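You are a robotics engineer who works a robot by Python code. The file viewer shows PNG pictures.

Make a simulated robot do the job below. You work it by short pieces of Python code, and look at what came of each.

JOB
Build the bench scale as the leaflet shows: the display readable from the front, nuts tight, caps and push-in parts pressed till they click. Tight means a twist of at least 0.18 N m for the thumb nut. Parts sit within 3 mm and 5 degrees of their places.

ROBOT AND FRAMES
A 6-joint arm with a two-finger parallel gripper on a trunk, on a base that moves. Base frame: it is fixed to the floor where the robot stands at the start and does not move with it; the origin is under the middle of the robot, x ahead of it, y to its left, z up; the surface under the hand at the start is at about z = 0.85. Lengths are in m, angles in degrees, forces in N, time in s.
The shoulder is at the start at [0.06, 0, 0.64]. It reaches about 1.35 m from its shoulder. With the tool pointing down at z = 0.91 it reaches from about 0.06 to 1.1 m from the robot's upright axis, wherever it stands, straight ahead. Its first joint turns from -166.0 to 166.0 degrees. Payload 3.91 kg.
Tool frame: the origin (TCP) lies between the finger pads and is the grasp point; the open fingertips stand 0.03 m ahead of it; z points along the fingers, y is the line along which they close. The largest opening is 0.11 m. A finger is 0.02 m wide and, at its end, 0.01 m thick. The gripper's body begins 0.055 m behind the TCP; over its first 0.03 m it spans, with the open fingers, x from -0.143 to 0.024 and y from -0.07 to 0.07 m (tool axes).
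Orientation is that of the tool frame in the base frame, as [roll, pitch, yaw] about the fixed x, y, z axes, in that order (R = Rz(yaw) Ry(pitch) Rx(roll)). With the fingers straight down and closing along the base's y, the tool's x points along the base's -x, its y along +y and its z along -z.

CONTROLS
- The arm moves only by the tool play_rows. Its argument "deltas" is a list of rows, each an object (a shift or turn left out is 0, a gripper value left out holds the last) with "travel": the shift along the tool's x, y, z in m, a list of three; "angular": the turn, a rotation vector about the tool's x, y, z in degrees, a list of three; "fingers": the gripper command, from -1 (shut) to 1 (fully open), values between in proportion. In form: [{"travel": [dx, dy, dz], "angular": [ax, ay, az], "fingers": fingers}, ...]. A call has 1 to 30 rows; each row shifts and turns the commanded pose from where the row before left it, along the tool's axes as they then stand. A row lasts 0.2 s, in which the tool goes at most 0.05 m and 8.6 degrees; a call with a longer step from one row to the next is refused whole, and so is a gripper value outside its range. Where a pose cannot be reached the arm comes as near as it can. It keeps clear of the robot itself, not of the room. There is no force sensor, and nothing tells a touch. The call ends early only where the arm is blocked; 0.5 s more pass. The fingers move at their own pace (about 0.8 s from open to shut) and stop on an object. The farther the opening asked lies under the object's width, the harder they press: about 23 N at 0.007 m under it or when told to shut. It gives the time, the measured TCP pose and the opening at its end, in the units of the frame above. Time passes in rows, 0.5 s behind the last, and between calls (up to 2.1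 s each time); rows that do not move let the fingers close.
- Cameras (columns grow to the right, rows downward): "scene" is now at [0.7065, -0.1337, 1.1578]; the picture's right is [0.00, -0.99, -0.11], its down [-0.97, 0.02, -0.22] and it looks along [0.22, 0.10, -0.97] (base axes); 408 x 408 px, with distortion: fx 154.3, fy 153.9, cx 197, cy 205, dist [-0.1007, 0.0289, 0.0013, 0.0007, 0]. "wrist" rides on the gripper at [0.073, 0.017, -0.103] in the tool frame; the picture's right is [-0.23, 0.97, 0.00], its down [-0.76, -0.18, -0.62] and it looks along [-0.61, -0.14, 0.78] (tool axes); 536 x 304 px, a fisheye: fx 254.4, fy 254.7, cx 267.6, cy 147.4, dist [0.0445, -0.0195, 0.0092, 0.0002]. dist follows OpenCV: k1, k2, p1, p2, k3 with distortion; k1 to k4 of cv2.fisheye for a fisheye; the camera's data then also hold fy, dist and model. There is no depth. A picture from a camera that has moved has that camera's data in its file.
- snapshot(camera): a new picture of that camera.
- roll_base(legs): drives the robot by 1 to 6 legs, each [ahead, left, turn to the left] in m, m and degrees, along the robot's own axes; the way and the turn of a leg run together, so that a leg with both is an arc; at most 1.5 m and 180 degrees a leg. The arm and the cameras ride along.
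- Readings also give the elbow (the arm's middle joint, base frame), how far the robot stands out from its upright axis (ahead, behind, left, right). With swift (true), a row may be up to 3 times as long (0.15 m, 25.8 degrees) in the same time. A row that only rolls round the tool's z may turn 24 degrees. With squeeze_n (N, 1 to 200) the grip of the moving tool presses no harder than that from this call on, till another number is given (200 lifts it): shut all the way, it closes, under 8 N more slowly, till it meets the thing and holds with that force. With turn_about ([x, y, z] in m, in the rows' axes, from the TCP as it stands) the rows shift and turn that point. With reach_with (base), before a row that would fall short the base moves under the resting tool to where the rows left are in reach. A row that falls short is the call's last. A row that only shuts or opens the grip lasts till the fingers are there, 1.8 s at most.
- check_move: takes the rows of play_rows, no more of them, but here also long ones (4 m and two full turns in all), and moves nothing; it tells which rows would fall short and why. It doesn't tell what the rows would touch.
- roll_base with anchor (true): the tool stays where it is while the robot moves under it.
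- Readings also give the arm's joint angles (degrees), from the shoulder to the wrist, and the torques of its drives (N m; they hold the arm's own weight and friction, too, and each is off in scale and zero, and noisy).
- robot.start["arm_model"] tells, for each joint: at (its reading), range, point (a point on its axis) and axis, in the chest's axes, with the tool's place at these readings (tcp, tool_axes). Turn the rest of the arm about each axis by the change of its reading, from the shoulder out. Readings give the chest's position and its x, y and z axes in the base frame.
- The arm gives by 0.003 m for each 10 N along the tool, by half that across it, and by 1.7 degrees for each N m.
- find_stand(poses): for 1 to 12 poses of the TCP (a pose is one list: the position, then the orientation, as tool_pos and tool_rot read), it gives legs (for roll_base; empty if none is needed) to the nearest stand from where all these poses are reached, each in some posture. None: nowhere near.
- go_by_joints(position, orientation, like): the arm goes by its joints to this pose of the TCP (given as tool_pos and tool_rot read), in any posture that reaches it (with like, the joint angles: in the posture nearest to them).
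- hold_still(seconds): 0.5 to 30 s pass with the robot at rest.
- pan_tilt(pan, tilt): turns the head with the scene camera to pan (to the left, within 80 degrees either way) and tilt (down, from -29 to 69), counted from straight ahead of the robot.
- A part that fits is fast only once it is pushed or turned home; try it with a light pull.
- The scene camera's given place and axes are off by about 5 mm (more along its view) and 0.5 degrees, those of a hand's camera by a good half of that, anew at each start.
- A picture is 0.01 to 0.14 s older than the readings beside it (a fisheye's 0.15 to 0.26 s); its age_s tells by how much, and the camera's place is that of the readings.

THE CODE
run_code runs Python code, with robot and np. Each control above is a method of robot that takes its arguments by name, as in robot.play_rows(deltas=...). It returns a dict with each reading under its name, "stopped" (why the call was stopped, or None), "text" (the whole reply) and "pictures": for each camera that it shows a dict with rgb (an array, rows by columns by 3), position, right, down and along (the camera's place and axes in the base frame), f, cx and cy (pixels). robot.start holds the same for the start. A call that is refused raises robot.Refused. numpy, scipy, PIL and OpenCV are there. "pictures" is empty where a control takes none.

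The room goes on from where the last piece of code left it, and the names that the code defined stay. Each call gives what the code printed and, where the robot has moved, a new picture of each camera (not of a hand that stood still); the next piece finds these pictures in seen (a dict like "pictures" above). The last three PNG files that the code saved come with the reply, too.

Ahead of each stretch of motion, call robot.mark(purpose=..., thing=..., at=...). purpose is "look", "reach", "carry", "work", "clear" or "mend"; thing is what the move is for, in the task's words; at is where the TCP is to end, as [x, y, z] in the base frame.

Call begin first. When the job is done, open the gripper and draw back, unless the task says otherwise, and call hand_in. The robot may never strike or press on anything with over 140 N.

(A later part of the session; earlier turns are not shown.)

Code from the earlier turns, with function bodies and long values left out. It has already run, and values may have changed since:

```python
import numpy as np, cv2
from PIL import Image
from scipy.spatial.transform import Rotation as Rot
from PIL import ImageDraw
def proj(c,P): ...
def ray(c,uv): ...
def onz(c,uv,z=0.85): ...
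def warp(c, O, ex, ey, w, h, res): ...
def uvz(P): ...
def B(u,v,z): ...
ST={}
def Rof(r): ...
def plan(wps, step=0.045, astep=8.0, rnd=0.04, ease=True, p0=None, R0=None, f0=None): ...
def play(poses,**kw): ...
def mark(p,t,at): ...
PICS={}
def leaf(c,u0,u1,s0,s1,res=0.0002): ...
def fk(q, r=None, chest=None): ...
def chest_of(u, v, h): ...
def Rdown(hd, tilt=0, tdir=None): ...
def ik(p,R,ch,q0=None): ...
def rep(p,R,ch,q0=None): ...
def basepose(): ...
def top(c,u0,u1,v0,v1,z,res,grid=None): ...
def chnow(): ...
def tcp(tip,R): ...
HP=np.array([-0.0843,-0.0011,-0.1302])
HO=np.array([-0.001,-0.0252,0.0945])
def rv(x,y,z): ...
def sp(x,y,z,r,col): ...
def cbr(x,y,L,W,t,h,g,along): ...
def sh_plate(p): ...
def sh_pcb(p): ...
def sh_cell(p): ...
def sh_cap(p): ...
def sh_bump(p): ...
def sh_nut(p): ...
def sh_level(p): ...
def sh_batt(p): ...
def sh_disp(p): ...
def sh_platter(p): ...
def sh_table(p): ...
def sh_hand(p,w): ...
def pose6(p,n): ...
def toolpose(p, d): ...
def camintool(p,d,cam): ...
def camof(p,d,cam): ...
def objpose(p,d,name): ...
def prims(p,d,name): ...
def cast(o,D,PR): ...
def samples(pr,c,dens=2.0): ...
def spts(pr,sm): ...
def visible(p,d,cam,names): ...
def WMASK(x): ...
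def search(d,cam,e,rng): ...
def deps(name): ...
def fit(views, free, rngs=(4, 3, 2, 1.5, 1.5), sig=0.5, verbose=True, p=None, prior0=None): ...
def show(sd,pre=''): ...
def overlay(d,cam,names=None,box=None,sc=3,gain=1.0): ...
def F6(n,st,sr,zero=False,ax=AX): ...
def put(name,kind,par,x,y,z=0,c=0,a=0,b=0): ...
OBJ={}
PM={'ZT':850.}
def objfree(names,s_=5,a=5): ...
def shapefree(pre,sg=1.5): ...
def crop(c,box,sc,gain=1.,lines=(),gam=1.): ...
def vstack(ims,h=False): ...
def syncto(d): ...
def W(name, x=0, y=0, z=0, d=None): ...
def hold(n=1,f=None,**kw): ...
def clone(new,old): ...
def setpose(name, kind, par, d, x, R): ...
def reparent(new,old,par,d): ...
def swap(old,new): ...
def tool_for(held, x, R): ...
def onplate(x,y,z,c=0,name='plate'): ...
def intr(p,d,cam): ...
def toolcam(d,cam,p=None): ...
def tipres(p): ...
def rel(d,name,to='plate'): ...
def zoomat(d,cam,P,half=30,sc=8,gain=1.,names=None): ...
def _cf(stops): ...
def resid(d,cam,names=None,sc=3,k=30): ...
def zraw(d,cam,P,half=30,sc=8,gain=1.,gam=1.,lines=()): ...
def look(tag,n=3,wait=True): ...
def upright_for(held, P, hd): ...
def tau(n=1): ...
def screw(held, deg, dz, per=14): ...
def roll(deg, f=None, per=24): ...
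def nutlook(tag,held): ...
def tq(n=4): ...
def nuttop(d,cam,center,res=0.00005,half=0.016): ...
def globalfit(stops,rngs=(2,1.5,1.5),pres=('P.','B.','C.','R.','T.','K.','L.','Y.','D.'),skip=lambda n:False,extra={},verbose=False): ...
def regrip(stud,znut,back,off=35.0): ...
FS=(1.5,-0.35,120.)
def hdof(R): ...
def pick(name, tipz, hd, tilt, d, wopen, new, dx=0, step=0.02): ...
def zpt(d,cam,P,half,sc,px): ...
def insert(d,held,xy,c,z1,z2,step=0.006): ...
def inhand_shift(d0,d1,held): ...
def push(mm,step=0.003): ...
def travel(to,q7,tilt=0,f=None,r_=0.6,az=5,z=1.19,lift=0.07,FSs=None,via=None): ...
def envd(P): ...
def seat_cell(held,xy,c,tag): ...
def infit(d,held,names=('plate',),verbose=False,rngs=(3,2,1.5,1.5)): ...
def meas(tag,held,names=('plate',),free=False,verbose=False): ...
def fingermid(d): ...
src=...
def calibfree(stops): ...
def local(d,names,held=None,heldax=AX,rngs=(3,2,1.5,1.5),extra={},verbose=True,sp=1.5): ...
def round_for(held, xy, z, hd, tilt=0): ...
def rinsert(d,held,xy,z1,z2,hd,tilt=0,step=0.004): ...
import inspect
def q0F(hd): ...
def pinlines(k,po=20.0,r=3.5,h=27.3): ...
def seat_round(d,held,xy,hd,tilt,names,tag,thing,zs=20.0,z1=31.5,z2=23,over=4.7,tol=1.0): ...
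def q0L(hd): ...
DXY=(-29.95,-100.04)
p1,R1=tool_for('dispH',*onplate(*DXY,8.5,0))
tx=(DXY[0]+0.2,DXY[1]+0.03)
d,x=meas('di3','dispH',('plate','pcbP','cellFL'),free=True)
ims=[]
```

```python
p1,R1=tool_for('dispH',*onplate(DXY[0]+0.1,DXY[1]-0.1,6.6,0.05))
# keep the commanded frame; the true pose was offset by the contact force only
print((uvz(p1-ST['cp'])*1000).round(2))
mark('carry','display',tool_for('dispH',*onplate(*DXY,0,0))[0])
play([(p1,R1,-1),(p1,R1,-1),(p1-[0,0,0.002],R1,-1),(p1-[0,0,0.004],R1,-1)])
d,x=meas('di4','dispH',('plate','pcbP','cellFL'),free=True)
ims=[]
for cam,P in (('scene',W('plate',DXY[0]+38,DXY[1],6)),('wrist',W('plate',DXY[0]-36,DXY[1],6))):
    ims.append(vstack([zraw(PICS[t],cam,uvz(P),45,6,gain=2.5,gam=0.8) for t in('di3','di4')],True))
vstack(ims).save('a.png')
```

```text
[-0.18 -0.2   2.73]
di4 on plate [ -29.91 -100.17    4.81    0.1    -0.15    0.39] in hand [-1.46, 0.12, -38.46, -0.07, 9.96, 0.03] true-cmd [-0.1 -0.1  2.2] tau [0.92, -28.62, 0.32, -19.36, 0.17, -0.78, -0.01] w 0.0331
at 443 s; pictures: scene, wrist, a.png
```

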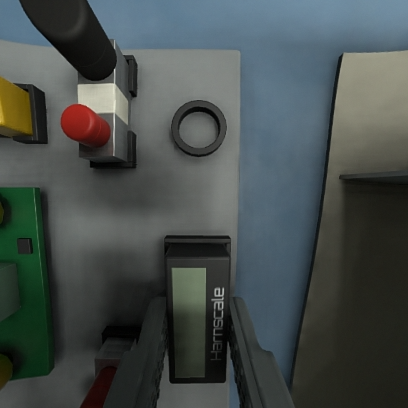

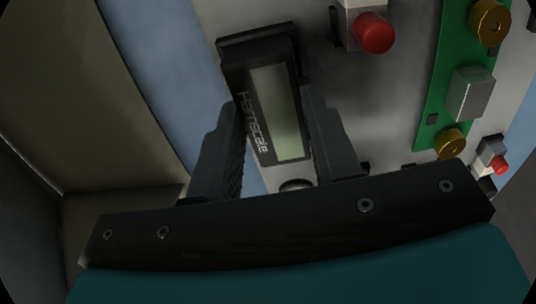

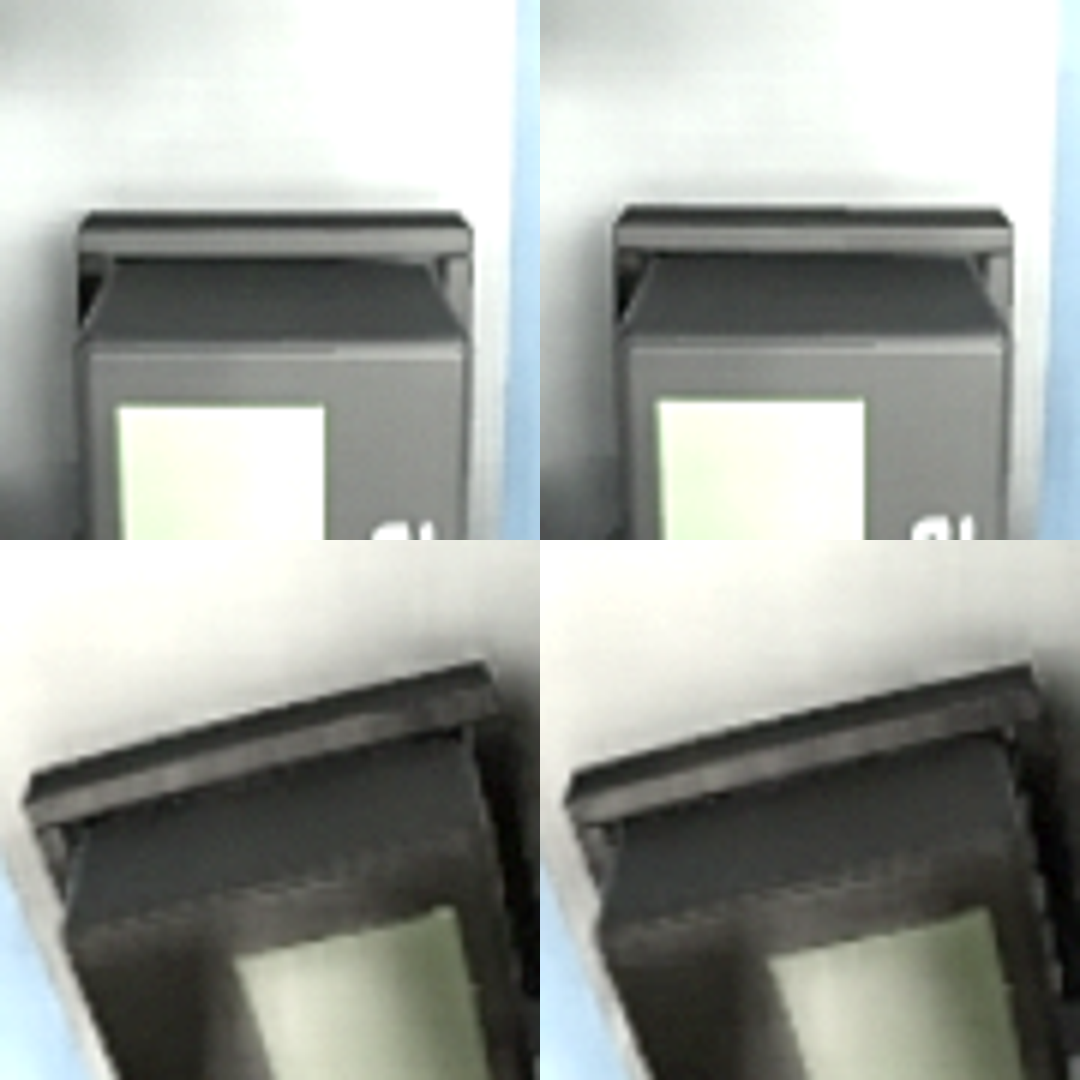

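```python
mark('work','display',tool_for('dispH',*onplate(*DXY,0,0))[0])
push(7.2)
d,x=meas('di5','dispH',('plate','pcbP','cellFL'),free=True)
```

```text
di5 on plate [ -29.87 -100.22   -0.39    0.07   -0.16    0.32] in hand [-1.46, 0.12, -38.47, -0.07, 9.94, 0.01] true-cmd [-0.1 -0.2  4.2] tau [0.93, -25.18, 0.56, -16.35, 0.03, -0.82, -0.02] w 0.0331
at 444 s; pictures: scene, wrist
```

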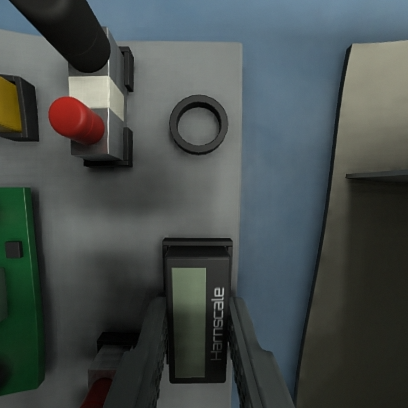

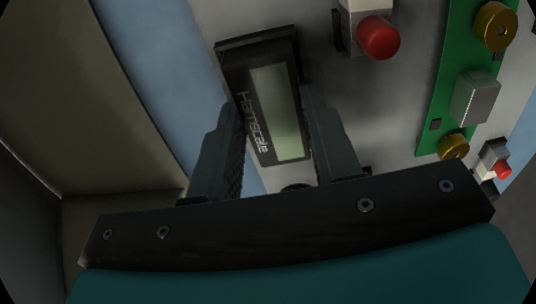

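```python
push(-6.0)
d,x=meas('di6','dispH',('plate','pcbP','cellFL'),free=True)
```

```text
di6 on plate [ -29.88 -100.21   -0.35    0.05   -0.06    0.32] in hand [-1.45, 0.11, -38.46, -0.06, 9.95, 0.01] true-cmd [-0.1 -0.1 -1.8] tau [-1.09, -34.13, 0.65, -23.9, 0.67, -1.35, 0.03] w 0.0331
at 445 s; pictures: scene, wrist
```

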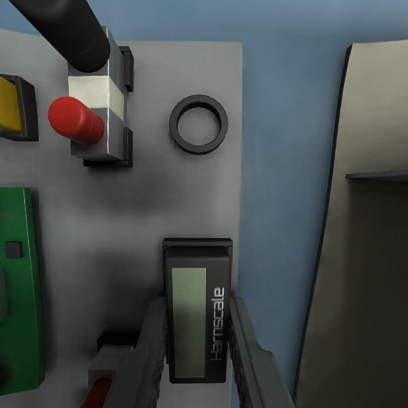

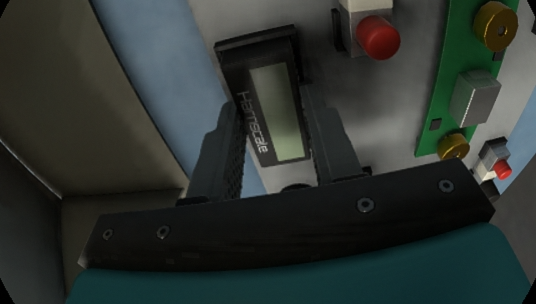

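```python
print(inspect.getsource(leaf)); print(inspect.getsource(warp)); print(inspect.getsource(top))
import os
print(sorted(os.listdir('.')))
```

```text
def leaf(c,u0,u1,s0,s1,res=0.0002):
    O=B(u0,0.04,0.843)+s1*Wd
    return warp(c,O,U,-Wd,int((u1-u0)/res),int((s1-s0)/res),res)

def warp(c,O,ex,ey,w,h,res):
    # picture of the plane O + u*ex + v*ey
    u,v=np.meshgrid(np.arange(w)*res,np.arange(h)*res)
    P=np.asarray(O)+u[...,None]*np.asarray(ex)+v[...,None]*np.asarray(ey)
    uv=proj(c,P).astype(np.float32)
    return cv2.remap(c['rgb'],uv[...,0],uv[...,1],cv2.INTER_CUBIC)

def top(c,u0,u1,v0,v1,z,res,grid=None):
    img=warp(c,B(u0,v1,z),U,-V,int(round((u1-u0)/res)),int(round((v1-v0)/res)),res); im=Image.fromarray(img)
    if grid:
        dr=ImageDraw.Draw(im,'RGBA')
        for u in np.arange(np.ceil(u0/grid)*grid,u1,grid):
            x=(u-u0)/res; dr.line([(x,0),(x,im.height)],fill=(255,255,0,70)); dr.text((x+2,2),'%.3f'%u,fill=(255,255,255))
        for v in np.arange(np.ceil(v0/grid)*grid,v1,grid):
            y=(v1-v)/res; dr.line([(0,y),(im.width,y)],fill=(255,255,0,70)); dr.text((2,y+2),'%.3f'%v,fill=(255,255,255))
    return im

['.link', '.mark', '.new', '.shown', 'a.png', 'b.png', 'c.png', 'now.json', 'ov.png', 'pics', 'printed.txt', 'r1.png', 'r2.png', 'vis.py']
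at 445 s; pictures: none, as the robot has not moved
```

```python
for t in ('L1','L2','L3','L3w','L1a','L1b','L1c'):
    d_=PICS[t]; print(t,[k for k in d_ if k not in('r',)],uvz(np.array(d_['r']['tool_pos'])).round(3))
ims=[]
for t in ('L1a','L1b','L1c','L3'):
    for cam in ('scene','wrist'):
        try: ims.append(Image.fromarray(PICS[t][cam]['rgb'].astype(np.uint8)))
        except Exception as e: print(t,cam,e)
vstack([vstack(ims[:4],True),vstack(ims[4:],True)]).save('a.png')
```

```text
Traceback (most recent call last):
  File "code141", line 2, in <module>
    d_=PICS[t]; print(t,[k for k in d_ if k not in('r',)],uvz(np.array(d_['r']['tool_pos'])).round(3))
                                                                       ~~^^^^^
KeyError: 'r'
at 445 s; pictures: none, as the robot has not moved
```

```python
for t in ('L1','L2','L3','L3w','L1a','L1b','L1c','F0','S0','arm','travel','tr1'):
    d_=PICS[t]; print(t,list(d_.keys()), uvz(np.array(d_['position'])).round(3) if 'position' in d_ else '')
print(os.listdir('pics')[:20],len(os.listdir('pics')))
```

```text
L1 ['position', 'right', 'down', 'along', 'f', 'cx', 'cy', 'fy', 'dist', 'model', 'age_s', 'rgb'] [0.685 0.076 1.075]
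L2 ['position', 'right', 'down', 'along', 'f', 'cx', 'cy', 'fy', 'dist', 'model', 'age_s', 'rgb'] [0.685 0.044 1.038]
L3 ['position', 'right', 'down', 'along', 'f', 'cx', 'cy', 'fy', 'dist', 'model', 'age_s', 'rgb'] [0.889 0.038 1.035]
L3w ['position', 'right', 'down', 'along', 'f', 'cx', 'cy', 'fy', 'dist', 'model', 'age_s', 'rgb'] [ 0.716 -0.094  1.056]
L1a ['tag', 'r', 'cp', 'cR', 'scene', 'wrist', 'stand', 'hk', 'objs', '_fscene', '_fwrist'] 
L1b ['tag', 'r', 'cp', 'cR', 'scene', 'wrist', 'stand', 'hk', 'objs', '_fscene', '_fwrist'] 
L1c ['tag', 'r', 'cp', 'cR', 'scene', 'wrist', 'stand', 'hk', 'objs', 'settled', '_fscene', '_fwrist'] 
F0 ['tag', 'r', 'cp', 'cR', 'scene', 'wrist', 'stand', 'hk', 'objs', '_fscene', '_fwrist', 'settled'] 
S0 ['tag', 'r', 'scene', 'wrist', 'stand', 'hk', 'objs', '_fscene', '_fwrist', 'settled'] 
arm ['position', 'right', 'down', 'along', 'f', 'cx', 'cy', 'fy', 'dist', 'model', 'age_s', 'rgb'] [0.782 0.007 1.071]
travel ['tag', 'r', 'cp', 'cR', 'scene', 'wrist'] 
tr1 ['tag', 'r', 'cp', 'cR', 'scene', 'wrist', 'stand', 'hk', 'objs'] 
['220_scene.json', '001_scene.png', '103_wrist.json', '799_wrist.json', '887_wrist.json', '421_wrist.json', '1033_scene.json', '946_scene.json', '511_scene.json', '1037_scene.json', '351_scene.json', '1056_wrist.json', '291_scene.json', '178_wrist.png', '573_wrist.json', '122_wrist.png', '104_wrist.json', '937_scene.json', '215_wrist.png', '1090_scene.png'] 1780
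at 445 s; pictures: none, as the robot has not moved
```

```python
Image.fromarray(leaf(PICS['L3'],0.78,1.01,0.0,0.32,res=0.00025)).save('a.png')
Image.fromarray(leaf(PICS['L2'],0.58,0.81,0.0,0.32,res=0.00025)).save('b.png')
```

```text
at 445 s; pictures: a.png, b.png
```

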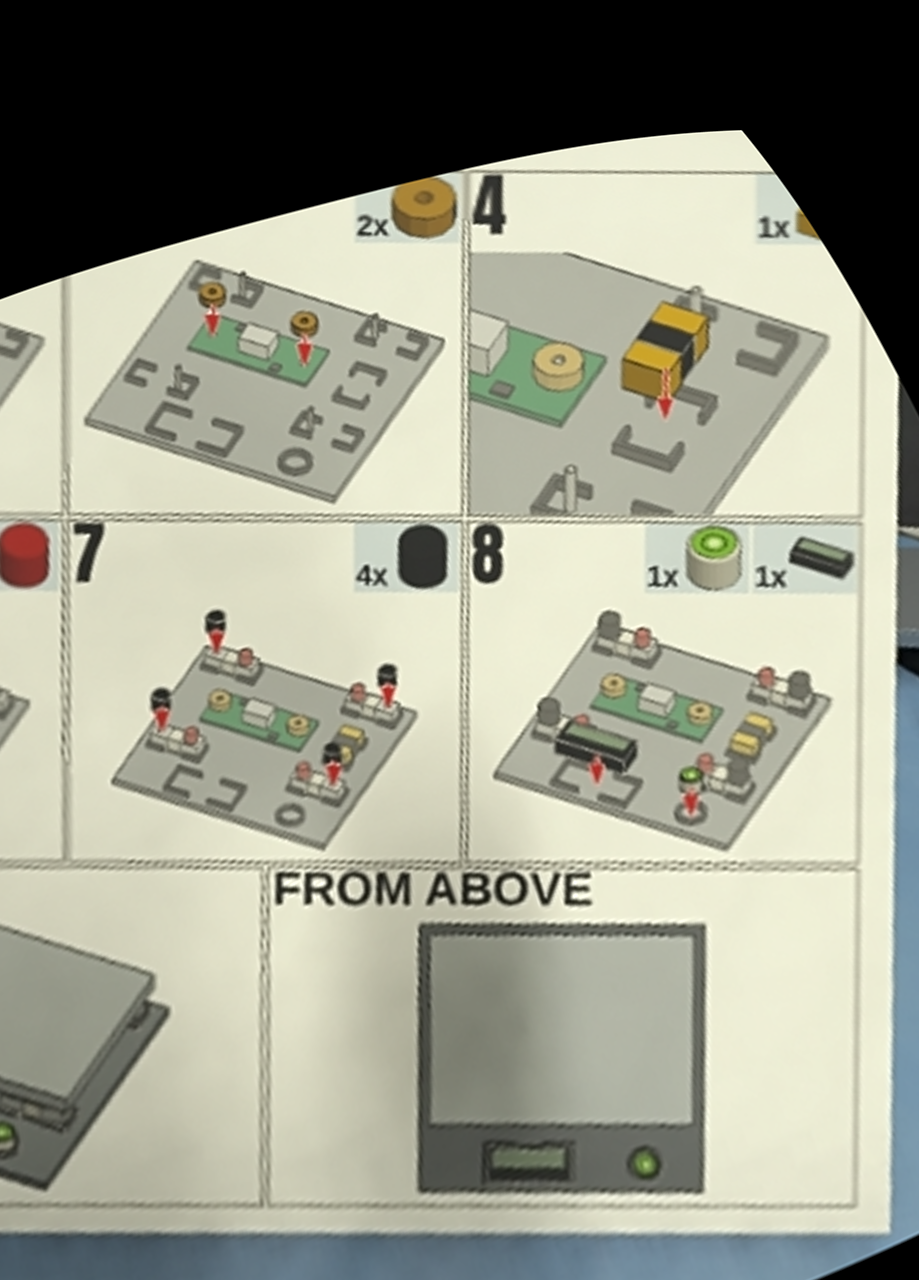

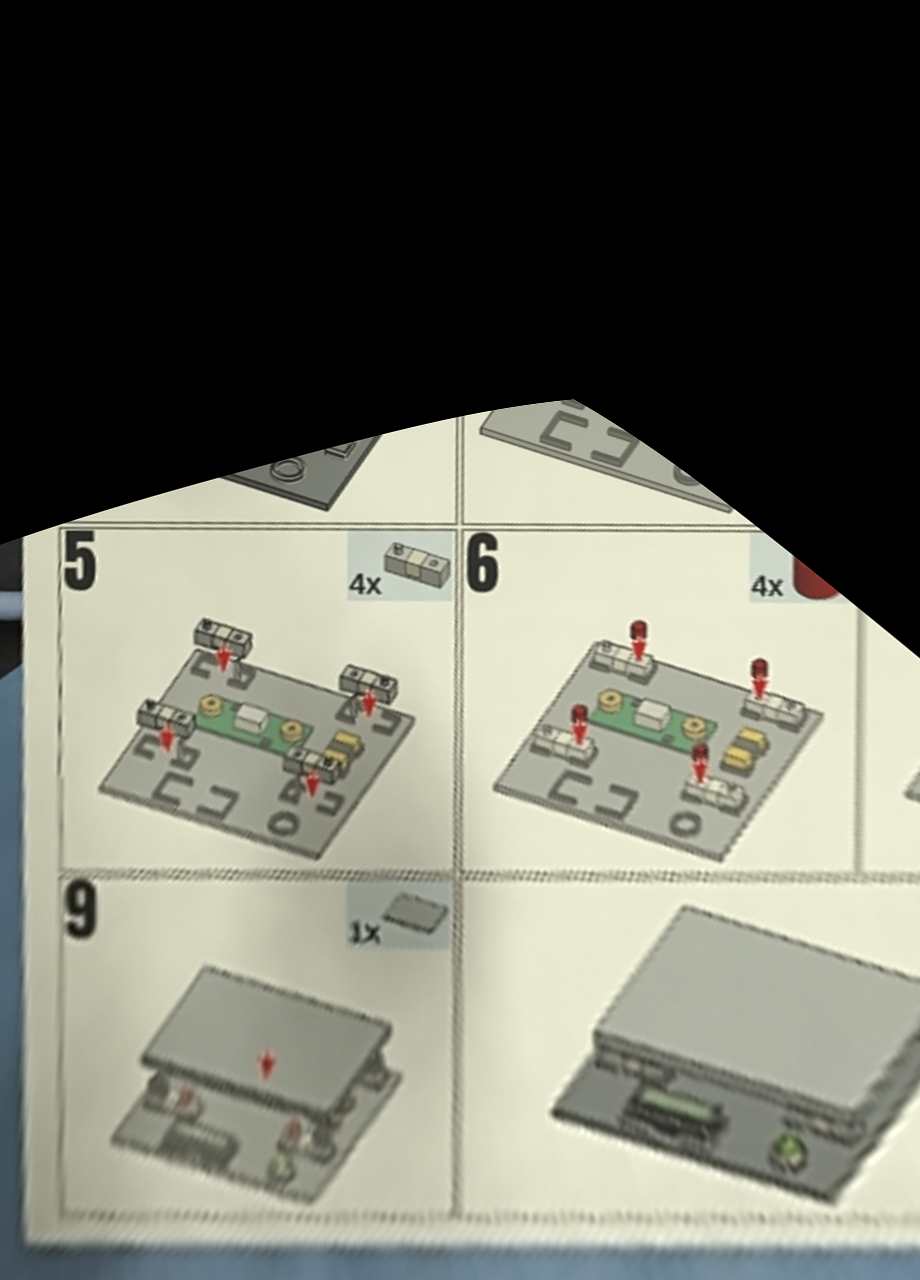

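```python
print(robot.start['arm_model'])
print(HP,HO,basepose())
ch=chnow()
for tilt in (20,30,40,45,50,55):
    for hd in (0,12,25):
        R=Rdown(hd,tilt); print('level',tilt,hd,rep(tcp(W('level',0,0,14),R),R,ch))
for tilt in (20,30,40,45,50):
    for hd in (4,-10):
        R=Rdown(hd,tilt); print('ring',tilt,hd,rep(tcp(W('plate',79.95,-100,14),R),R,ch))
```

```text
{'at': [15.51, -5.43, 0.0, 91.31, 0.06, 93.93, -15.53], 'range': [[-164.0, 164.0], [-84.0, 118.0], [0.0, 0.0], [2.0, 147.0], [-164.0, 164.0], [-115.0, 115.0], [-172.0, 172.0]], 'point': [[-0.0012, 0.0002, -0.1493], [-0.0016, 0.0003, 0.0007], [-0.0182, 0.0048, 0.1777], [-0.0127, 0.0032, 0.5952], [0.1522, -0.0426, 0.6543], [0.5098, -0.1419, 0.682], [0.5102, -0.1419, 0.612]], 'axis': [[0.0025, -0.0004, -1.0], [0.2675, 0.9636, 0.0003], [0.0, 0.0, 0.0], [0.2675, 0.9636, 0.0003], [0.9609, -0.2668, 0.0744], [0.2674, 0.9636, 0.0013], [0.006, -0.0004, -1.0]], 'slides': [False, False, False, False, False, False, False], 'tcp': [0.511, -0.1419, 0.477], 'tool_axes': [[-1.0, -0.0003, -0.006], [-0.0003, 1.0, -0.0004], [0.006, -0.0004, -1.0]]}
[-0.0843 -0.0011 -0.1302] [-0.001  -0.0252  0.0945] [ 0.047   0.3703 -0.4   ]
level 20 0 UNREACH leaf 215 elbow table -52 upper wall 56 grip q2 63 q3 9 q6 13
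level 20 12 UNREACH leaf 207 elbow table -52 upper wall 58 grip q2 63 q3 9 q6 0
level 20 25 UNREACH leaf 198 elbow table -52 upper wall 63 grip q2 63 q3 9 q6 -12
level 30 0 UNREACH leaf 220 elbow table -52 upper wall 51 grip q2 63 q3 9 q6 13
level 30 12 UNREACH leaf 207 elbow table -52 upper wall 55 grip q2 63 q3 9 q6 0
level 30 25 UNREACH leaf 194 elbow table -52 upper wall 64 grip q2 63 q3 9 q6 -13
level 40 0 leaf 246 elbow table -52 upper wall 50 grip q2 51 q3 36 q6 18
level 40 12 leaf 235 elbow table -52 upper wall 58 grip q2 50 q3 38 q6 1
level 40 25 leaf 217 elbow table -52 upper wall 70 grip q2 50 q3 36 q6 -17
level 45 0 leaf 252 elbow table -50 upper wall 50 grip q2 48 q3 43 q6 21
level 45 12 leaf 234 elbow table -46 upper wall 60 grip q2 47 q3 45 q6 1
level 45 25 leaf 221 elbow table -50 upper wall 73 grip q2 48 q3 43 q6 -20
level 50 0 leaf 245 elbow table -40 upper wall 50 grip q2 45 q3 49 q6 25
level 50 12 leaf 227 elbow table -36 upper wall 61 grip q2 45 q3 50 q6 1
level 50 25 leaf 212 elbow table -39 upper wall 76 grip q2 45 q3 49 q6 -24
level 55 0 leaf 242 elbow table -31 upper wall 50 grip q2 44 q3 54 q6 31
level 55 12 leaf 223 elbow table -27 upper wall 62 grip q2 43 q3 55 q6 2
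level 55 25 leaf 206 elbow table -32 upper wall 79 grip q2 44 q3 54 q6 -30
ring 20 4 leaf 58 grip table 89 head wall 333 upper q2 16 q3 88 q6 -9
ring 20 -10 leaf 63 grip table 89 head wall 333 upper q2 16 q3 88 q6 8
ring 30 4 leaf 58 grip table 77 wcam wall 333 upper q2 13 q3 94 q6 -11
ring 30 -10 leaf 67 grip table 77 wcam wall 331 elbow q2 13 q3 94 q6 11
ring 40 4 leaf 59 grip table 52 wcam wall 333 upper q2 10 q3 100 q6 -17
ring 40 -10 leaf 72 grip table 52 wcam wall 330 elbow q2 10 q3 100 q6 16
ring 45 4 leaf 60 grip table 39 wcam wall 333 upper q2 10 q3 103 q6 -21
ring 45 -10 leaf 75 grip table 39 wcam wall 329 elbow q2 9 q3 103 q6 20
ring 50 4 leaf 61 grip table 25 wcam wall 333 upper q2 9 q3 106 q6 -30
ring 50 -10 leaf 78 grip table 25 wcam wall 328 elbow q2 9 q3 106 q6 29
at 445 s; pictures: none, as the robot has not moved
```

```python
def toolplane(d,cam,x0,y0,y1,z0,z1,res=0.0002,gain=2.0):
    c=camof(PM,d,cam); x,Rm=toolpose(PM,d); Rt=Rm  # bench frame tool pose
    O=x+Rt@np.array([x0,y0,z1]); 
    w=int((y1-y0)/res); h=int((z1-z0)/res)
    u,v=np.meshgrid(np.arange(w)*res,np.arange(h)*res)
    P=O+u[...,None]*Rt[:,1]-v[...,None]*Rt[:,2]
    uv=proj(c,P).astype(np.float32)
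    img=cv2.remap(np.clip(c['rgb'].astype(np.float32)*gain,0,255),uv[...,0],uv[...,1],cv2.INTER_CUBIC)
    im=Image.fromarray(np.clip(img,0,255).astype(np.uint8)); dr=ImageDraw.Draw(im,'RGBA')
    for yy in np.arange(np.ceil(y0*100)/100,y1,0.01):
        X=(yy-y0)/res; dr.line([(X,0),(X,h)],fill=(255,255,0,60)); dr.text((X+2,2),'%d'%round(yy*1000),fill=(255,0,0))
    for zz in np.arange(np.ceil(z0*100)/100,z1,0.01):
        Y=(z1-zz)/res; dr.line([(0,Y),(w,Y)],fill=(255,255,0,60)); dr.text((2,Y+2),'%d'%round(zz*1000),fill=(255,0,0))
    return im
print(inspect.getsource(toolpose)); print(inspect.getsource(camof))
d_=PICS['di0']; print(d_['r']['grip_width'])
toolplane(d_,'scene',-0.010,-0.07,0.07,-0.07,0.04).save('a.png')
toolplane(d_,'wrist',0.010,-0.07,0.07,-0.07,0.04,gain=3.).save('b.png')
toolplane(d_,'wrist',0.024,-0.11,0.11,-0.13,-0.03,gain=3.).save('c.png')
```

```text
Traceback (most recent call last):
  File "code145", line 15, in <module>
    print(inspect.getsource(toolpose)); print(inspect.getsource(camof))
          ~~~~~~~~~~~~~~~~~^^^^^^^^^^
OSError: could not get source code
at 445 s; pictures: none, as the robot has not moved
```

```python
import re
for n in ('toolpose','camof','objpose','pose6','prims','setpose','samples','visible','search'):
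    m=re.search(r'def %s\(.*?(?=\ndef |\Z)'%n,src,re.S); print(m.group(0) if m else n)
d_=PICS['di0']; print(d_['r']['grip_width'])
toolplane(d_,'scene',-0.010,-0.07,0.07,-0.07,0.04).save('a.png')
toolplane(d_,'wrist',0.010,-0.07,0.07,-0.07,0.04,gain=3.).save('b.png')
toolplane(d_,'wrist',0.024,-0.11,0.11,-0.13,-0.03,gain=3.).save('c.png')
```

```text
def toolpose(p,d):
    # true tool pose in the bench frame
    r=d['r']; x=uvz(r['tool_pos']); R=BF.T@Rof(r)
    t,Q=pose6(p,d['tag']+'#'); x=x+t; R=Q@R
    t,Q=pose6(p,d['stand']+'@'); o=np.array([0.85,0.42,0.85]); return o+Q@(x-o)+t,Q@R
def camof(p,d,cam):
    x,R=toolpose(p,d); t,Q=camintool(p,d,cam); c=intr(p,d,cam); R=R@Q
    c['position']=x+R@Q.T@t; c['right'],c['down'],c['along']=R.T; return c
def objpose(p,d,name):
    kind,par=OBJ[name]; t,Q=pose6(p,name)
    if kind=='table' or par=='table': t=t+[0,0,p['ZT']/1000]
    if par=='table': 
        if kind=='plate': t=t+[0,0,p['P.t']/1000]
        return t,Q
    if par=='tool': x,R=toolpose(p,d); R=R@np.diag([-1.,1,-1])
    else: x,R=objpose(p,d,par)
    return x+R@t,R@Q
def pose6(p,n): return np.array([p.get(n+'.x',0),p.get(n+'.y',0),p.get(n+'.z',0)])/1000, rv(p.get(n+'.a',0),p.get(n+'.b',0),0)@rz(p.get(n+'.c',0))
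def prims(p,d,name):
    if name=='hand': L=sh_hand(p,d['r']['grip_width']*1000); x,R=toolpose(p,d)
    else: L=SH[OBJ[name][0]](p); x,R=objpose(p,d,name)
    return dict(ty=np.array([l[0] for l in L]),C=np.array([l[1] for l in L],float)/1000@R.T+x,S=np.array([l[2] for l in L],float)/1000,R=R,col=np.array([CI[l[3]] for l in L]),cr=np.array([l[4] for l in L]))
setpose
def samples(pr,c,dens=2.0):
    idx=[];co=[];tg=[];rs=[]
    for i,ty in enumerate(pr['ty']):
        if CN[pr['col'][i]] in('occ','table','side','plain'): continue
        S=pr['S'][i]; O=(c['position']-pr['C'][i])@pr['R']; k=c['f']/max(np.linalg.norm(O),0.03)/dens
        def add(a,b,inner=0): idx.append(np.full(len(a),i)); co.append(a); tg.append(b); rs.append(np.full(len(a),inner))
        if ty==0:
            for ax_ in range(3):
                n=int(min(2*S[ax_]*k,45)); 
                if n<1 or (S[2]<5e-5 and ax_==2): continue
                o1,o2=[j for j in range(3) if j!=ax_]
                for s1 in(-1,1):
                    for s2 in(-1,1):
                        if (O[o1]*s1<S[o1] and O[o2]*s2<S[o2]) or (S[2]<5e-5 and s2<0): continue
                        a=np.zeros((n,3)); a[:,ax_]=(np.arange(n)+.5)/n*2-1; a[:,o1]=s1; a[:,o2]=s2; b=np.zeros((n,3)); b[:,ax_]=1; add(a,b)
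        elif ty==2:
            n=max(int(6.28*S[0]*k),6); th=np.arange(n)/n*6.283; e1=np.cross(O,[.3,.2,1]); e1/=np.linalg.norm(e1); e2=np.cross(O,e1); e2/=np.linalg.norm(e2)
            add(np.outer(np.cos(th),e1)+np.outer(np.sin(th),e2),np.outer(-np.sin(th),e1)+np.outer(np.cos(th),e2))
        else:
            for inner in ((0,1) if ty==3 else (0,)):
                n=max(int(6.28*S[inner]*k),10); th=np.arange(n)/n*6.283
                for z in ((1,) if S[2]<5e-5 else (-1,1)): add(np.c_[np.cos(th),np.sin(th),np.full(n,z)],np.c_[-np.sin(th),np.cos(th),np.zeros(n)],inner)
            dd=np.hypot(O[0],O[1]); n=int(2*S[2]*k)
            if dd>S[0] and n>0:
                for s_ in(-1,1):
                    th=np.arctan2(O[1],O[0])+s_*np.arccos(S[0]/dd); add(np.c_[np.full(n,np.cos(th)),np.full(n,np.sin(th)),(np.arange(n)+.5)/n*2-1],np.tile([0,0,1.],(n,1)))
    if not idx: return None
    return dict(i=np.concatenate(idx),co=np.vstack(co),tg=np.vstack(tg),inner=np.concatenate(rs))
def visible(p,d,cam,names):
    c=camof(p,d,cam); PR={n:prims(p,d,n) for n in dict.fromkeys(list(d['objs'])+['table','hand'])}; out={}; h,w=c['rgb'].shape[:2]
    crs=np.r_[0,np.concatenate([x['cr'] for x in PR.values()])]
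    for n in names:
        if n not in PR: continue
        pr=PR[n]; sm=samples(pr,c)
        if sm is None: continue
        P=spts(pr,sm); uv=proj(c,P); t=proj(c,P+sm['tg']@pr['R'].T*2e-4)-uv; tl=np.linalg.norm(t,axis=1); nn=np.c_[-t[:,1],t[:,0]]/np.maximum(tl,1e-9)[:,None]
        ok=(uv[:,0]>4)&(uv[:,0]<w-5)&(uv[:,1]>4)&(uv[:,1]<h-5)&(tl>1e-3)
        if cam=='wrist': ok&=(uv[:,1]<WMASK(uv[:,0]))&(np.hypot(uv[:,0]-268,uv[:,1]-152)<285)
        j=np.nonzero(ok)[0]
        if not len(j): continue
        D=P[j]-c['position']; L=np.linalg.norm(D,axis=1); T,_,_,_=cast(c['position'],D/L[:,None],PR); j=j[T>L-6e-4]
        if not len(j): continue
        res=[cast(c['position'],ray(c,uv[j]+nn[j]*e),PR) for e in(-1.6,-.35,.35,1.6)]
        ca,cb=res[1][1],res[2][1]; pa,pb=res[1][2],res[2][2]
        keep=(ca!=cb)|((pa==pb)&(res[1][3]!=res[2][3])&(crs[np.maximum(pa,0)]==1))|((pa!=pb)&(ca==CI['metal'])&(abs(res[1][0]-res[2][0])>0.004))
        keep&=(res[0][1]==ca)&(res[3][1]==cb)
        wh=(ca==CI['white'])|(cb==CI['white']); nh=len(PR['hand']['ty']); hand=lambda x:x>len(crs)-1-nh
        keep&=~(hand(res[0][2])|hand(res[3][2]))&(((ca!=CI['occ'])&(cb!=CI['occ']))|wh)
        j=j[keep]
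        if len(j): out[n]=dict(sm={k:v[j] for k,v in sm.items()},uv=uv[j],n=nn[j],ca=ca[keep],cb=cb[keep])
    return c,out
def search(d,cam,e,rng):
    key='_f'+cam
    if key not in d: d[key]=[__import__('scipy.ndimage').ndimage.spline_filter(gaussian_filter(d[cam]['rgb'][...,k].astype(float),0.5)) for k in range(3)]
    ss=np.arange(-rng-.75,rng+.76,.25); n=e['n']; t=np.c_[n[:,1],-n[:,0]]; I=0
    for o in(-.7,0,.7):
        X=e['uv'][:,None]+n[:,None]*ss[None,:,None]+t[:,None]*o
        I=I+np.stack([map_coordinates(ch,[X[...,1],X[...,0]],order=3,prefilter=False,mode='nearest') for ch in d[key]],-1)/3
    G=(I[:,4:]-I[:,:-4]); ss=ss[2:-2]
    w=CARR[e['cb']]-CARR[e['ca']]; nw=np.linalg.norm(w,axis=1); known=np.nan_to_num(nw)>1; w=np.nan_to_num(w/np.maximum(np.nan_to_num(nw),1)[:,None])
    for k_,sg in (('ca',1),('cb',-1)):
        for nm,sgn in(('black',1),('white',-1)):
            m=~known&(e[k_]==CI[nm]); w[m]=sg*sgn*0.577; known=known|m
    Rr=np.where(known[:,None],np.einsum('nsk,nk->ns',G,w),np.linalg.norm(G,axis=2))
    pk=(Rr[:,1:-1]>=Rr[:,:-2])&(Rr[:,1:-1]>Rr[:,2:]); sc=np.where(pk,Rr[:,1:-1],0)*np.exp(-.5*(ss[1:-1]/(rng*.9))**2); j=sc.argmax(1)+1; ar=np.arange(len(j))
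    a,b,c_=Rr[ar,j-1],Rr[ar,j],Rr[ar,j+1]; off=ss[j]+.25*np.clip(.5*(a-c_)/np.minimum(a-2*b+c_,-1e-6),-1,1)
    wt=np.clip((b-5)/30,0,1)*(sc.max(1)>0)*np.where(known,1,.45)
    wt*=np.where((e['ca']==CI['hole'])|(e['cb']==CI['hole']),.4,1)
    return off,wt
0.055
at 445 s; pictures: a.png, b.png, c.png
```

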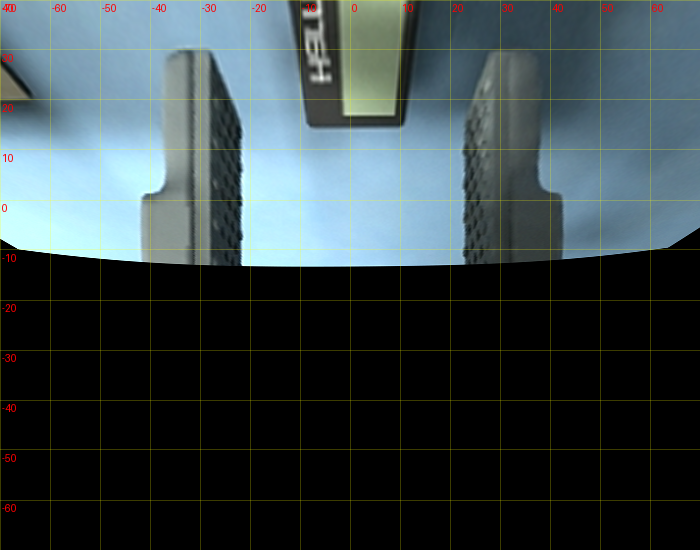

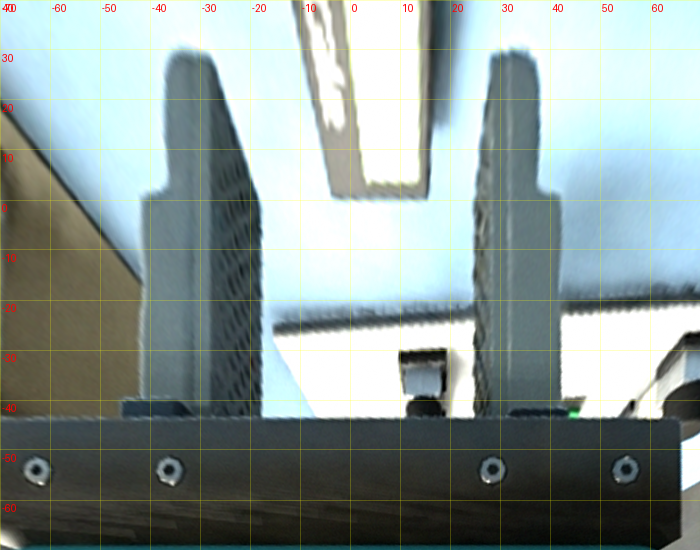

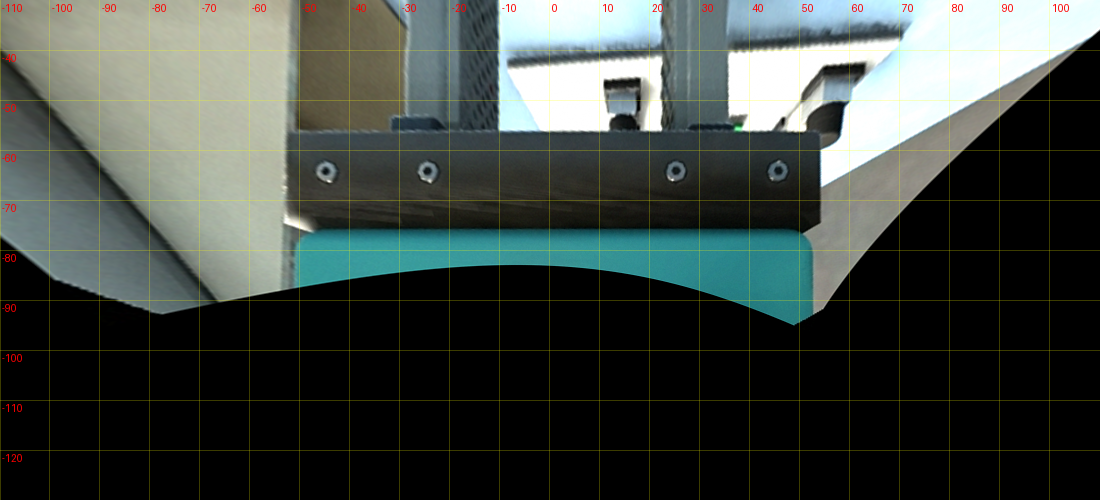

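```python
print('scene cam in tool',camintool(PM,PICS['di0'],'scene')[0]*1000, 'wrist',camintool(PM,PICS['di0'],'wrist')[0]*1000)
def Rside(th,yaw=0,roll=0):
    # tool points to bench angle 180+yaw, pitched down by th; head to the back, tool y up
    R=Rdown(90+yaw,90-th,180+yaw)
    return R@Rot.from_euler('z',roll,degrees=True).as_matrix()
chF=chest_of(*FS)
for nm,P,th,yaw in (('pre',B(1.47,0.368,0.95),40,0),('pick',B(1.443,0.368,0.909),9,0),('lift',B(1.443,0.368,0.97),7,0),('mid',B(1.2,0.42,0.97),7,2),('place',W('plate',113,28,62),7,4)):
    R=Rside(th,yaw); q,e=ik(P,R,chF,[20,10,0,100,-70,80,-20]); print(nm,e.round(4),q.round(),rep(P,R,chF,q), uvz(fk(q,chest=chF)[0][5]).round(3), uvz(fk(q,chest=chF)[1][5]).round(2))
ims=[Image.fromarray(PICS[t][c]['rgb'].astype(np.uint8)) for t,c in(('F0','scene'),('F0','wrist'),('S0','scene'),('S0','wrist'),('tr1','scene'),('tr1','wrist'))]
vstack([vstack(ims[:2],True),vstack(ims[2:4],True),vstack(ims[4:],True)]).save('a.png')
```

```text
scene cam in tool [-85.1221   1.4716 -40.3685] wrist [ 70.1946  13.9982 -97.8361]
pre 0.0 [ 43.  11.   0.  98.  48.  88. -23.] leaf 484 grip table 78 grip wall 265 head q2 10 q3 98 q6 -22 [1.627 0.368 1.082] [-0.59  0.39  0.71]
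pick 0.0 [ 45.  16.   0. 107.  74.  97. -35.] leaf 499 upper table -3 grip wall 265 head q2 15 q3 106 q6 -34 [1.645 0.368 0.941] [-0.13  0.57  0.81]
lift 0.0 [ 45.  14.   0. 104.  77. 100. -29.] leaf 501 upper table 54 grip wall 265 head q2 13 q3 103 q6 -29 [1.646 0.368 0.995] [-0.11  0.49  0.86]
mid 0.0 [ 25.  17.   0.  99.  85.  84. -26.] leaf 311 grip table 54 grip wall 209 head q2 17 q3 98 q6 -25 [1.403 0.427 0.995] [-0.12  0.43  0.9 ]
place 0.0 [  9.  28.   0.  88.  91.  71. -25.] leaf 206 wcam table 5 grip wall 168 head q2 27 q3 88 q6 -25 [1.165 0.47  0.946] [-0.14  0.42  0.9 ]
at 445 s; pictures: a.png
```

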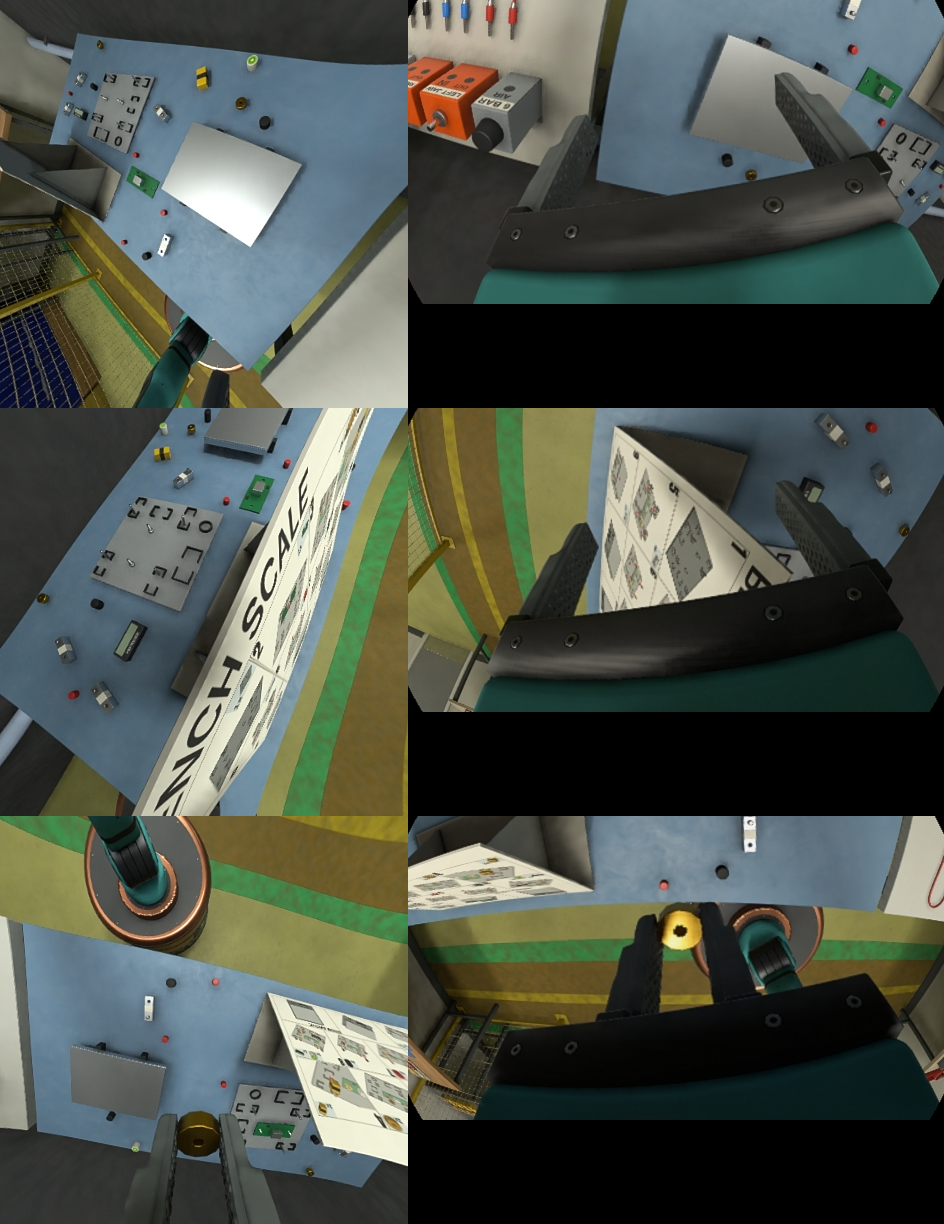

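```python
rows=[]
for t,d_ in PICS.items():
    if 'r' not in d_: continue
    r=d_['r']; x,y,h=r['robot x, y, heading']; Rr=Rof(r); p=np.array(r['tool_pos']); so=r['stands out']
    pts,ax,T=fk(r['joint angles'],r)
    for k,a in enumerate((0,180,90,-90)):
        if so[k]<0.31: continue
        n=np.array([np.cos(np.radians(h+a)),np.sin(np.radians(h+a)),0]); s=so[k]+np.array([x,y,0])@n
        nt=Rr.T@n
        rows.append((round(np.degrees(np.arctan2(nt[1],nt[0]))),t,k,nt.round(2),round((s-p@n)*1000),'wristc',round((s-(p-0.205*Rr[:,2])@n)*1000),'n.ax6',round(float(n@ax[5]),2),r['head pan, tilt']))
last=None
for x in sorted(rows,key=lambda x:(x[0],x[3][2])):
    key=(x[0]//3,round(x[3][2],1))
    if key!=last: print(*x)
    last=key
c=camof(PM,PICS['F0'],'wrist')
for px in ((100,75),(135,82),(132,120),(97,150),(75,135),(205,0),(185,112),(150,160),(65,62)):
    print(px,[ (onz(c,np.array(px,float),z)).round(3) for z in (0.85,0.92,1.0)])
```

```text
-180 travel 0 [-1. -0. -0.] 160 wristc 160 n.ax6 0.57 [10.0, -25.0]
-180 di0 0 [-0.98 -0.01  0.18] 100 wristc 137 n.ax6 0.04 [0.0, 15.0]
-177 b0 0 [-1.   -0.06 -0.  ] 123 wristc 122 n.ax6 0.15 [0.0, 15.0]
-176 capB1 0 [-0.99 -0.07  0.14] 102 wristc 130 n.ax6 -0.01 [0.0, 15.0]
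-176 capB3 0 [-0.99 -0.08  0.15] 102 wristc 131 n.ax6 -0.0 [0.0, 15.0]
-160 buB0 3 [-0.92 -0.35  0.16] 109 wristc 143 n.ax6 -0.81 [0.0, 15.0]
-138 c0 0 [-0.74 -0.66  0.15] 96 wristc 128 n.ax6 0.08 [0.0, 15.0]
-126 nB0 0 [-0.58 -0.81 -0.01] 98 wristc 96 n.ax6 0.29 [0.0, 15.0]
-118 pcb1 0 [-0.46 -0.88  0.15] 74 wristc 104 n.ax6 0.12 [0.0, 15.0]
-117 pcb0 0 [-0.45 -0.88  0.15] 74 wristc 104 n.ax6 0.08 [0.0, 15.0]
-116 capC1 0 [-0.43 -0.9   0.07] 74 wristc 89 n.ax6 -0.05 [0.0, 15.0]
-114 c2 0 [-0.4  -0.91  0.08] 71 wristc 87 n.ax6 -0.03 [0.0, 15.0]
-90 travel 3 [ 0. -1. -0.] 71 wristc 71 n.ax6 -0.82 [10.0, -25.0]
-35 nB0 3 [ 0.81 -0.58 -0.  ] 67 wristc 66 n.ax6 -0.96 [0.0, 15.0]
-27 buC0 3 [ 0.88 -0.44 -0.16] 99 wristc 66 n.ax6 -0.89 [0.0, 15.0]
-22 c5 0 [ 0.91 -0.37 -0.2 ] 110 wristc 70 n.ax6 0.14 [0.0, 15.0]
-17 tr1 0 [ 0.95 -0.3  -0.  ] 94 wristc 93 n.ax6 -0.1 [0.0, 15.0]
-10 nA1 0 [ 0.98 -0.17 -0.  ] 97 wristc 96 n.ax6 -0.12 [0.0, 15.0]
-8 nB7 0 [ 0.99 -0.13  0.  ] 97 wristc 97 n.ax6 -0.12 [0.0, 15.0]
20 nB12 0 [0.94 0.35 0.  ] 98 wristc 98 n.ax6 -0.11 [0.0, 15.0]
21 nB6 0 [ 0.94  0.35 -0.  ] 98 wristc 97 n.ax6 -0.12 [0.0, 15.0]
41 nB13 0 [0.75 0.66 0.  ] 91 wristc 92 n.ax6 -0.12 [0.0, 15.0]
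43 nB11 0 [ 0.73  0.68 -0.  ] 91 wristc 91 n.ax6 -0.12 [0.0, 15.0]
59 c11 0 [ 0.52  0.86 -0.01] 77 wristc 76 n.ax6 -0.27 [0.0, 15.0]
70 c9 0 [0.34 0.94 0.  ] 61 wristc 62 n.ax6 0.04 [0.0, 15.0]
89 nA0 2 [ 0.01  1.   -0.  ] 58 wristc 58 n.ax6 0.88 [0.0, 15.0]
110 buB0 0 [-0.34  0.94  0.06] 67 wristc 79 n.ax6 0.58 [0.0, 15.0]
113 nA8 0 [-0.39  0.92  0.  ] 76 wristc 77 n.ax6 -0.12 [0.0, 15.0]
120 nA7 0 [-0.5   0.87 -0.  ] 88 wristc 88 n.ax6 -0.12 [0.0, 15.0]
143 nB5 0 [-0.79  0.61 -0.  ] 114 wristc 114 n.ax6 -0.11 [0.0, 15.0]
156 b1 0 [-0.92  0.4   0.  ] 122 wristc 122 n.ax6 -0.1 [0.0, 15.0]
169 capD0 0 [-0.97  0.18  0.16] 103 wristc 137 n.ax6 -0.34 [0.0, 15.0]
180 F0 0 [-1.    0.01  0.  ] 128 wristc 128 n.ax6 0.58 [25.0, -0.1]
180 capB0 0 [-0.99  0.    0.14] 100 wristc 129 n.ax6 0.05 [0.0, 15.0]
(100, 75) [array([1.808, 0.445, 0.85 ]), array([1.763, 0.406, 0.92 ]), array([1.711, 0.361, 1.   ])]
(135, 82) [array([1.732, 0.445, 0.85 ]), array([1.7  , 0.406, 0.92 ]), array([1.663, 0.361, 1.   ])]
(132, 120) [array([1.739, 0.531, 0.85 ]), array([1.706, 0.477, 0.92 ]), array([1.668, 0.415, 1.   ])]
(97, 150) [array([1.837, 0.641, 0.85 ]), array([1.787, 0.568, 0.92 ]), array([1.729, 0.483, 1.   ])]
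(75, 135) [array([1.895, 0.613, 0.85 ]), array([1.835, 0.544, 0.92 ]), array([1.765, 0.465, 1.   ])]
(205, 0) [array([1.629, 0.279, 0.85 ]), array([1.615, 0.269, 0.92 ]), array([1.599, 0.257, 1.   ])]
(185, 112) [array([1.63 , 0.484, 0.85 ]), array([1.616, 0.438, 0.92 ]), array([1.6  , 0.385, 1.   ])]
(150, 160) [array([1.699, 0.629, 0.85 ]), array([1.673, 0.558, 0.92 ]), array([1.643, 0.476, 1.   ])]
(65, 62) [array([1.893, 0.432, 0.85 ]), array([1.833, 0.395, 0.92 ]), array([1.764, 0.352, 1.   ])]
at 445 s; pictures: none, as the robot has not moved
```

```python
def gridcrop(c,box,sc,gain=1.):
    im=crop(c,box,sc,float(gain)); dr=ImageDraw.Draw(im,'RGBA')
    for X in range((box[0]//10+1)*10,box[2],10): x=(X-box[0]+.5)*sc; dr.line([(x,0),(x,im.height)],fill=(255,0,0,50)); dr.text((x+1,1),str(X),fill=(255,0,255))
    for Y in range((box[1]//10+1)*10,box[3],10): y=(Y-box[1]+.5)*sc; dr.line([(0,y),(im.width,y)],fill=(255,0,0,50)); dr.text((1,y+1),str(Y),fill=(255,0,255))
    return im
vstack([gridcrop(camof(PM,PICS['F0'],'scene'),(235,330,315,408),6),gridcrop(camof(PM,PICS['tr1'],'scene'),(0,80,80,158),6),gridcrop(camof(PM,PICS['tr1'],'wrist'),(450,40,530,118),6)],True).save('a.png')
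vstack([gridcrop(camof(PM,PICS['buD0'],'wrist'),(40,200,120,278),6),gridcrop(camof(PM,PICS['capD0'],'wrist'),(0,190,80,268),6)],True).save('b.png')
```

```text
at 445 s; pictures: a.png, b.png
```

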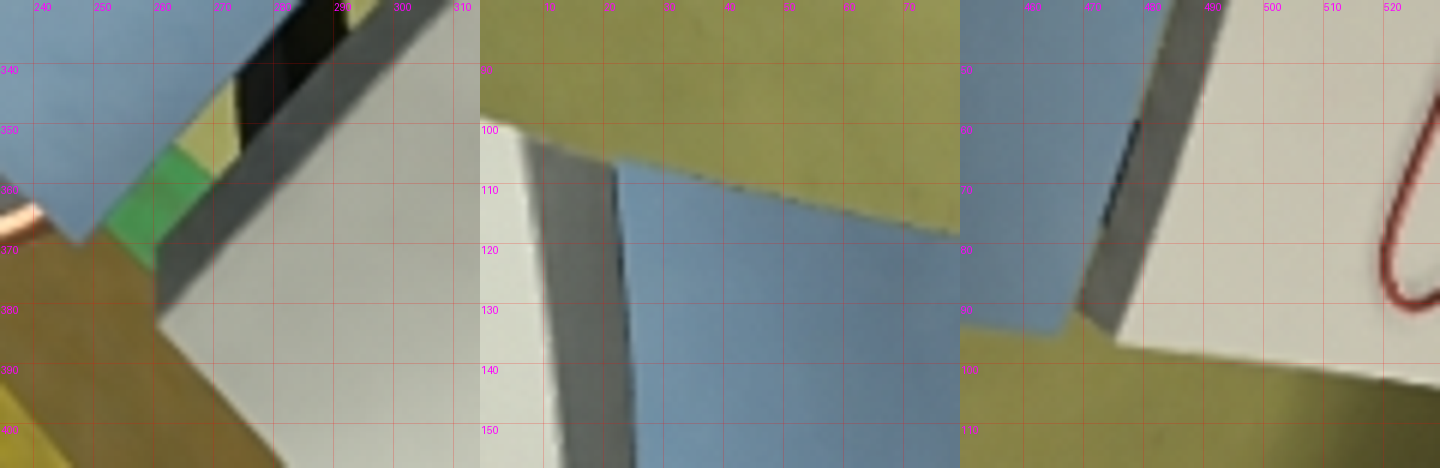

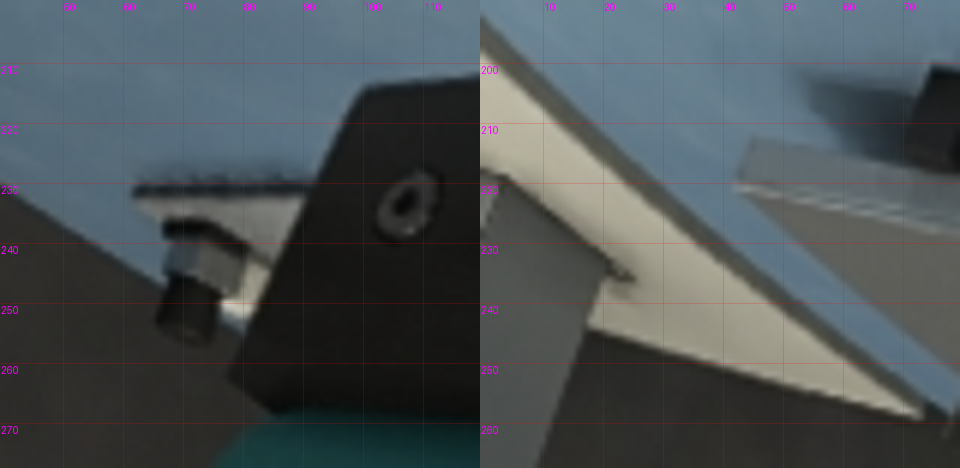

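```python
def tri2(obs):
    A=np.zeros((3,3)); b=np.zeros(3); L=[]
    for t,cam,px in obs:
        c=camof(PM,PICS[t],cam); dv=ray(c,np.array([px],float))[0]; dv=dv/np.linalg.norm(dv); M=np.eye(3)-np.outer(dv,dv); A+=M; b+=M@c['position']; L.append((M,c['position']))
    P=np.linalg.solve(A,b); return P.round(4),[round(float(np.linalg.norm(M@(P-o))*1000),1) for M,o in L]
print('neigh top corner',tri2([('F0','scene',(260.3,383.5)),('tr1','scene',(6.2,101.3)),('tr1','wrist',(475,96.5))]))
print('own corner',tri2([('F0','scene',(247.5,370.5)),('tr1','scene',(22,105.5)),('tr1','wrist',(466,95.7))]))
vstack([gridcrop(camof(PM,PICS['capC0'],'wrist'),(120,0,200,80),6,2.5),gridcrop(camof(PM,PICS['buD0'],'wrist'),(0,65,80,145),6,2.5),gridcrop(camof(PM,PICS['buC0'],'scene'),(95,140,175,220),6,2.0)],True).save('a.png')
vstack([gridcrop(camof(PM,PICS['buC0'],'wrist'),(325,0,405,80),6,2.0),gridcrop(camof(PM,PICS['buC0'],'scene'),(90,275,170,355),6,2.0),gridcrop(camof(PM,PICS['capC0'],'scene'),(250,255,330,335),6,1.8)],True).save('b.png')
```

```text
neigh top corner (array([1.6409, 0.007 , 0.8479]), [0.2, 0.7, 0.8])
own corner (array([1.6091, 0.0068, 0.848 ]), [0.5, 0.6, 0.5])
at 445 s; pictures: a.png, b.png
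```

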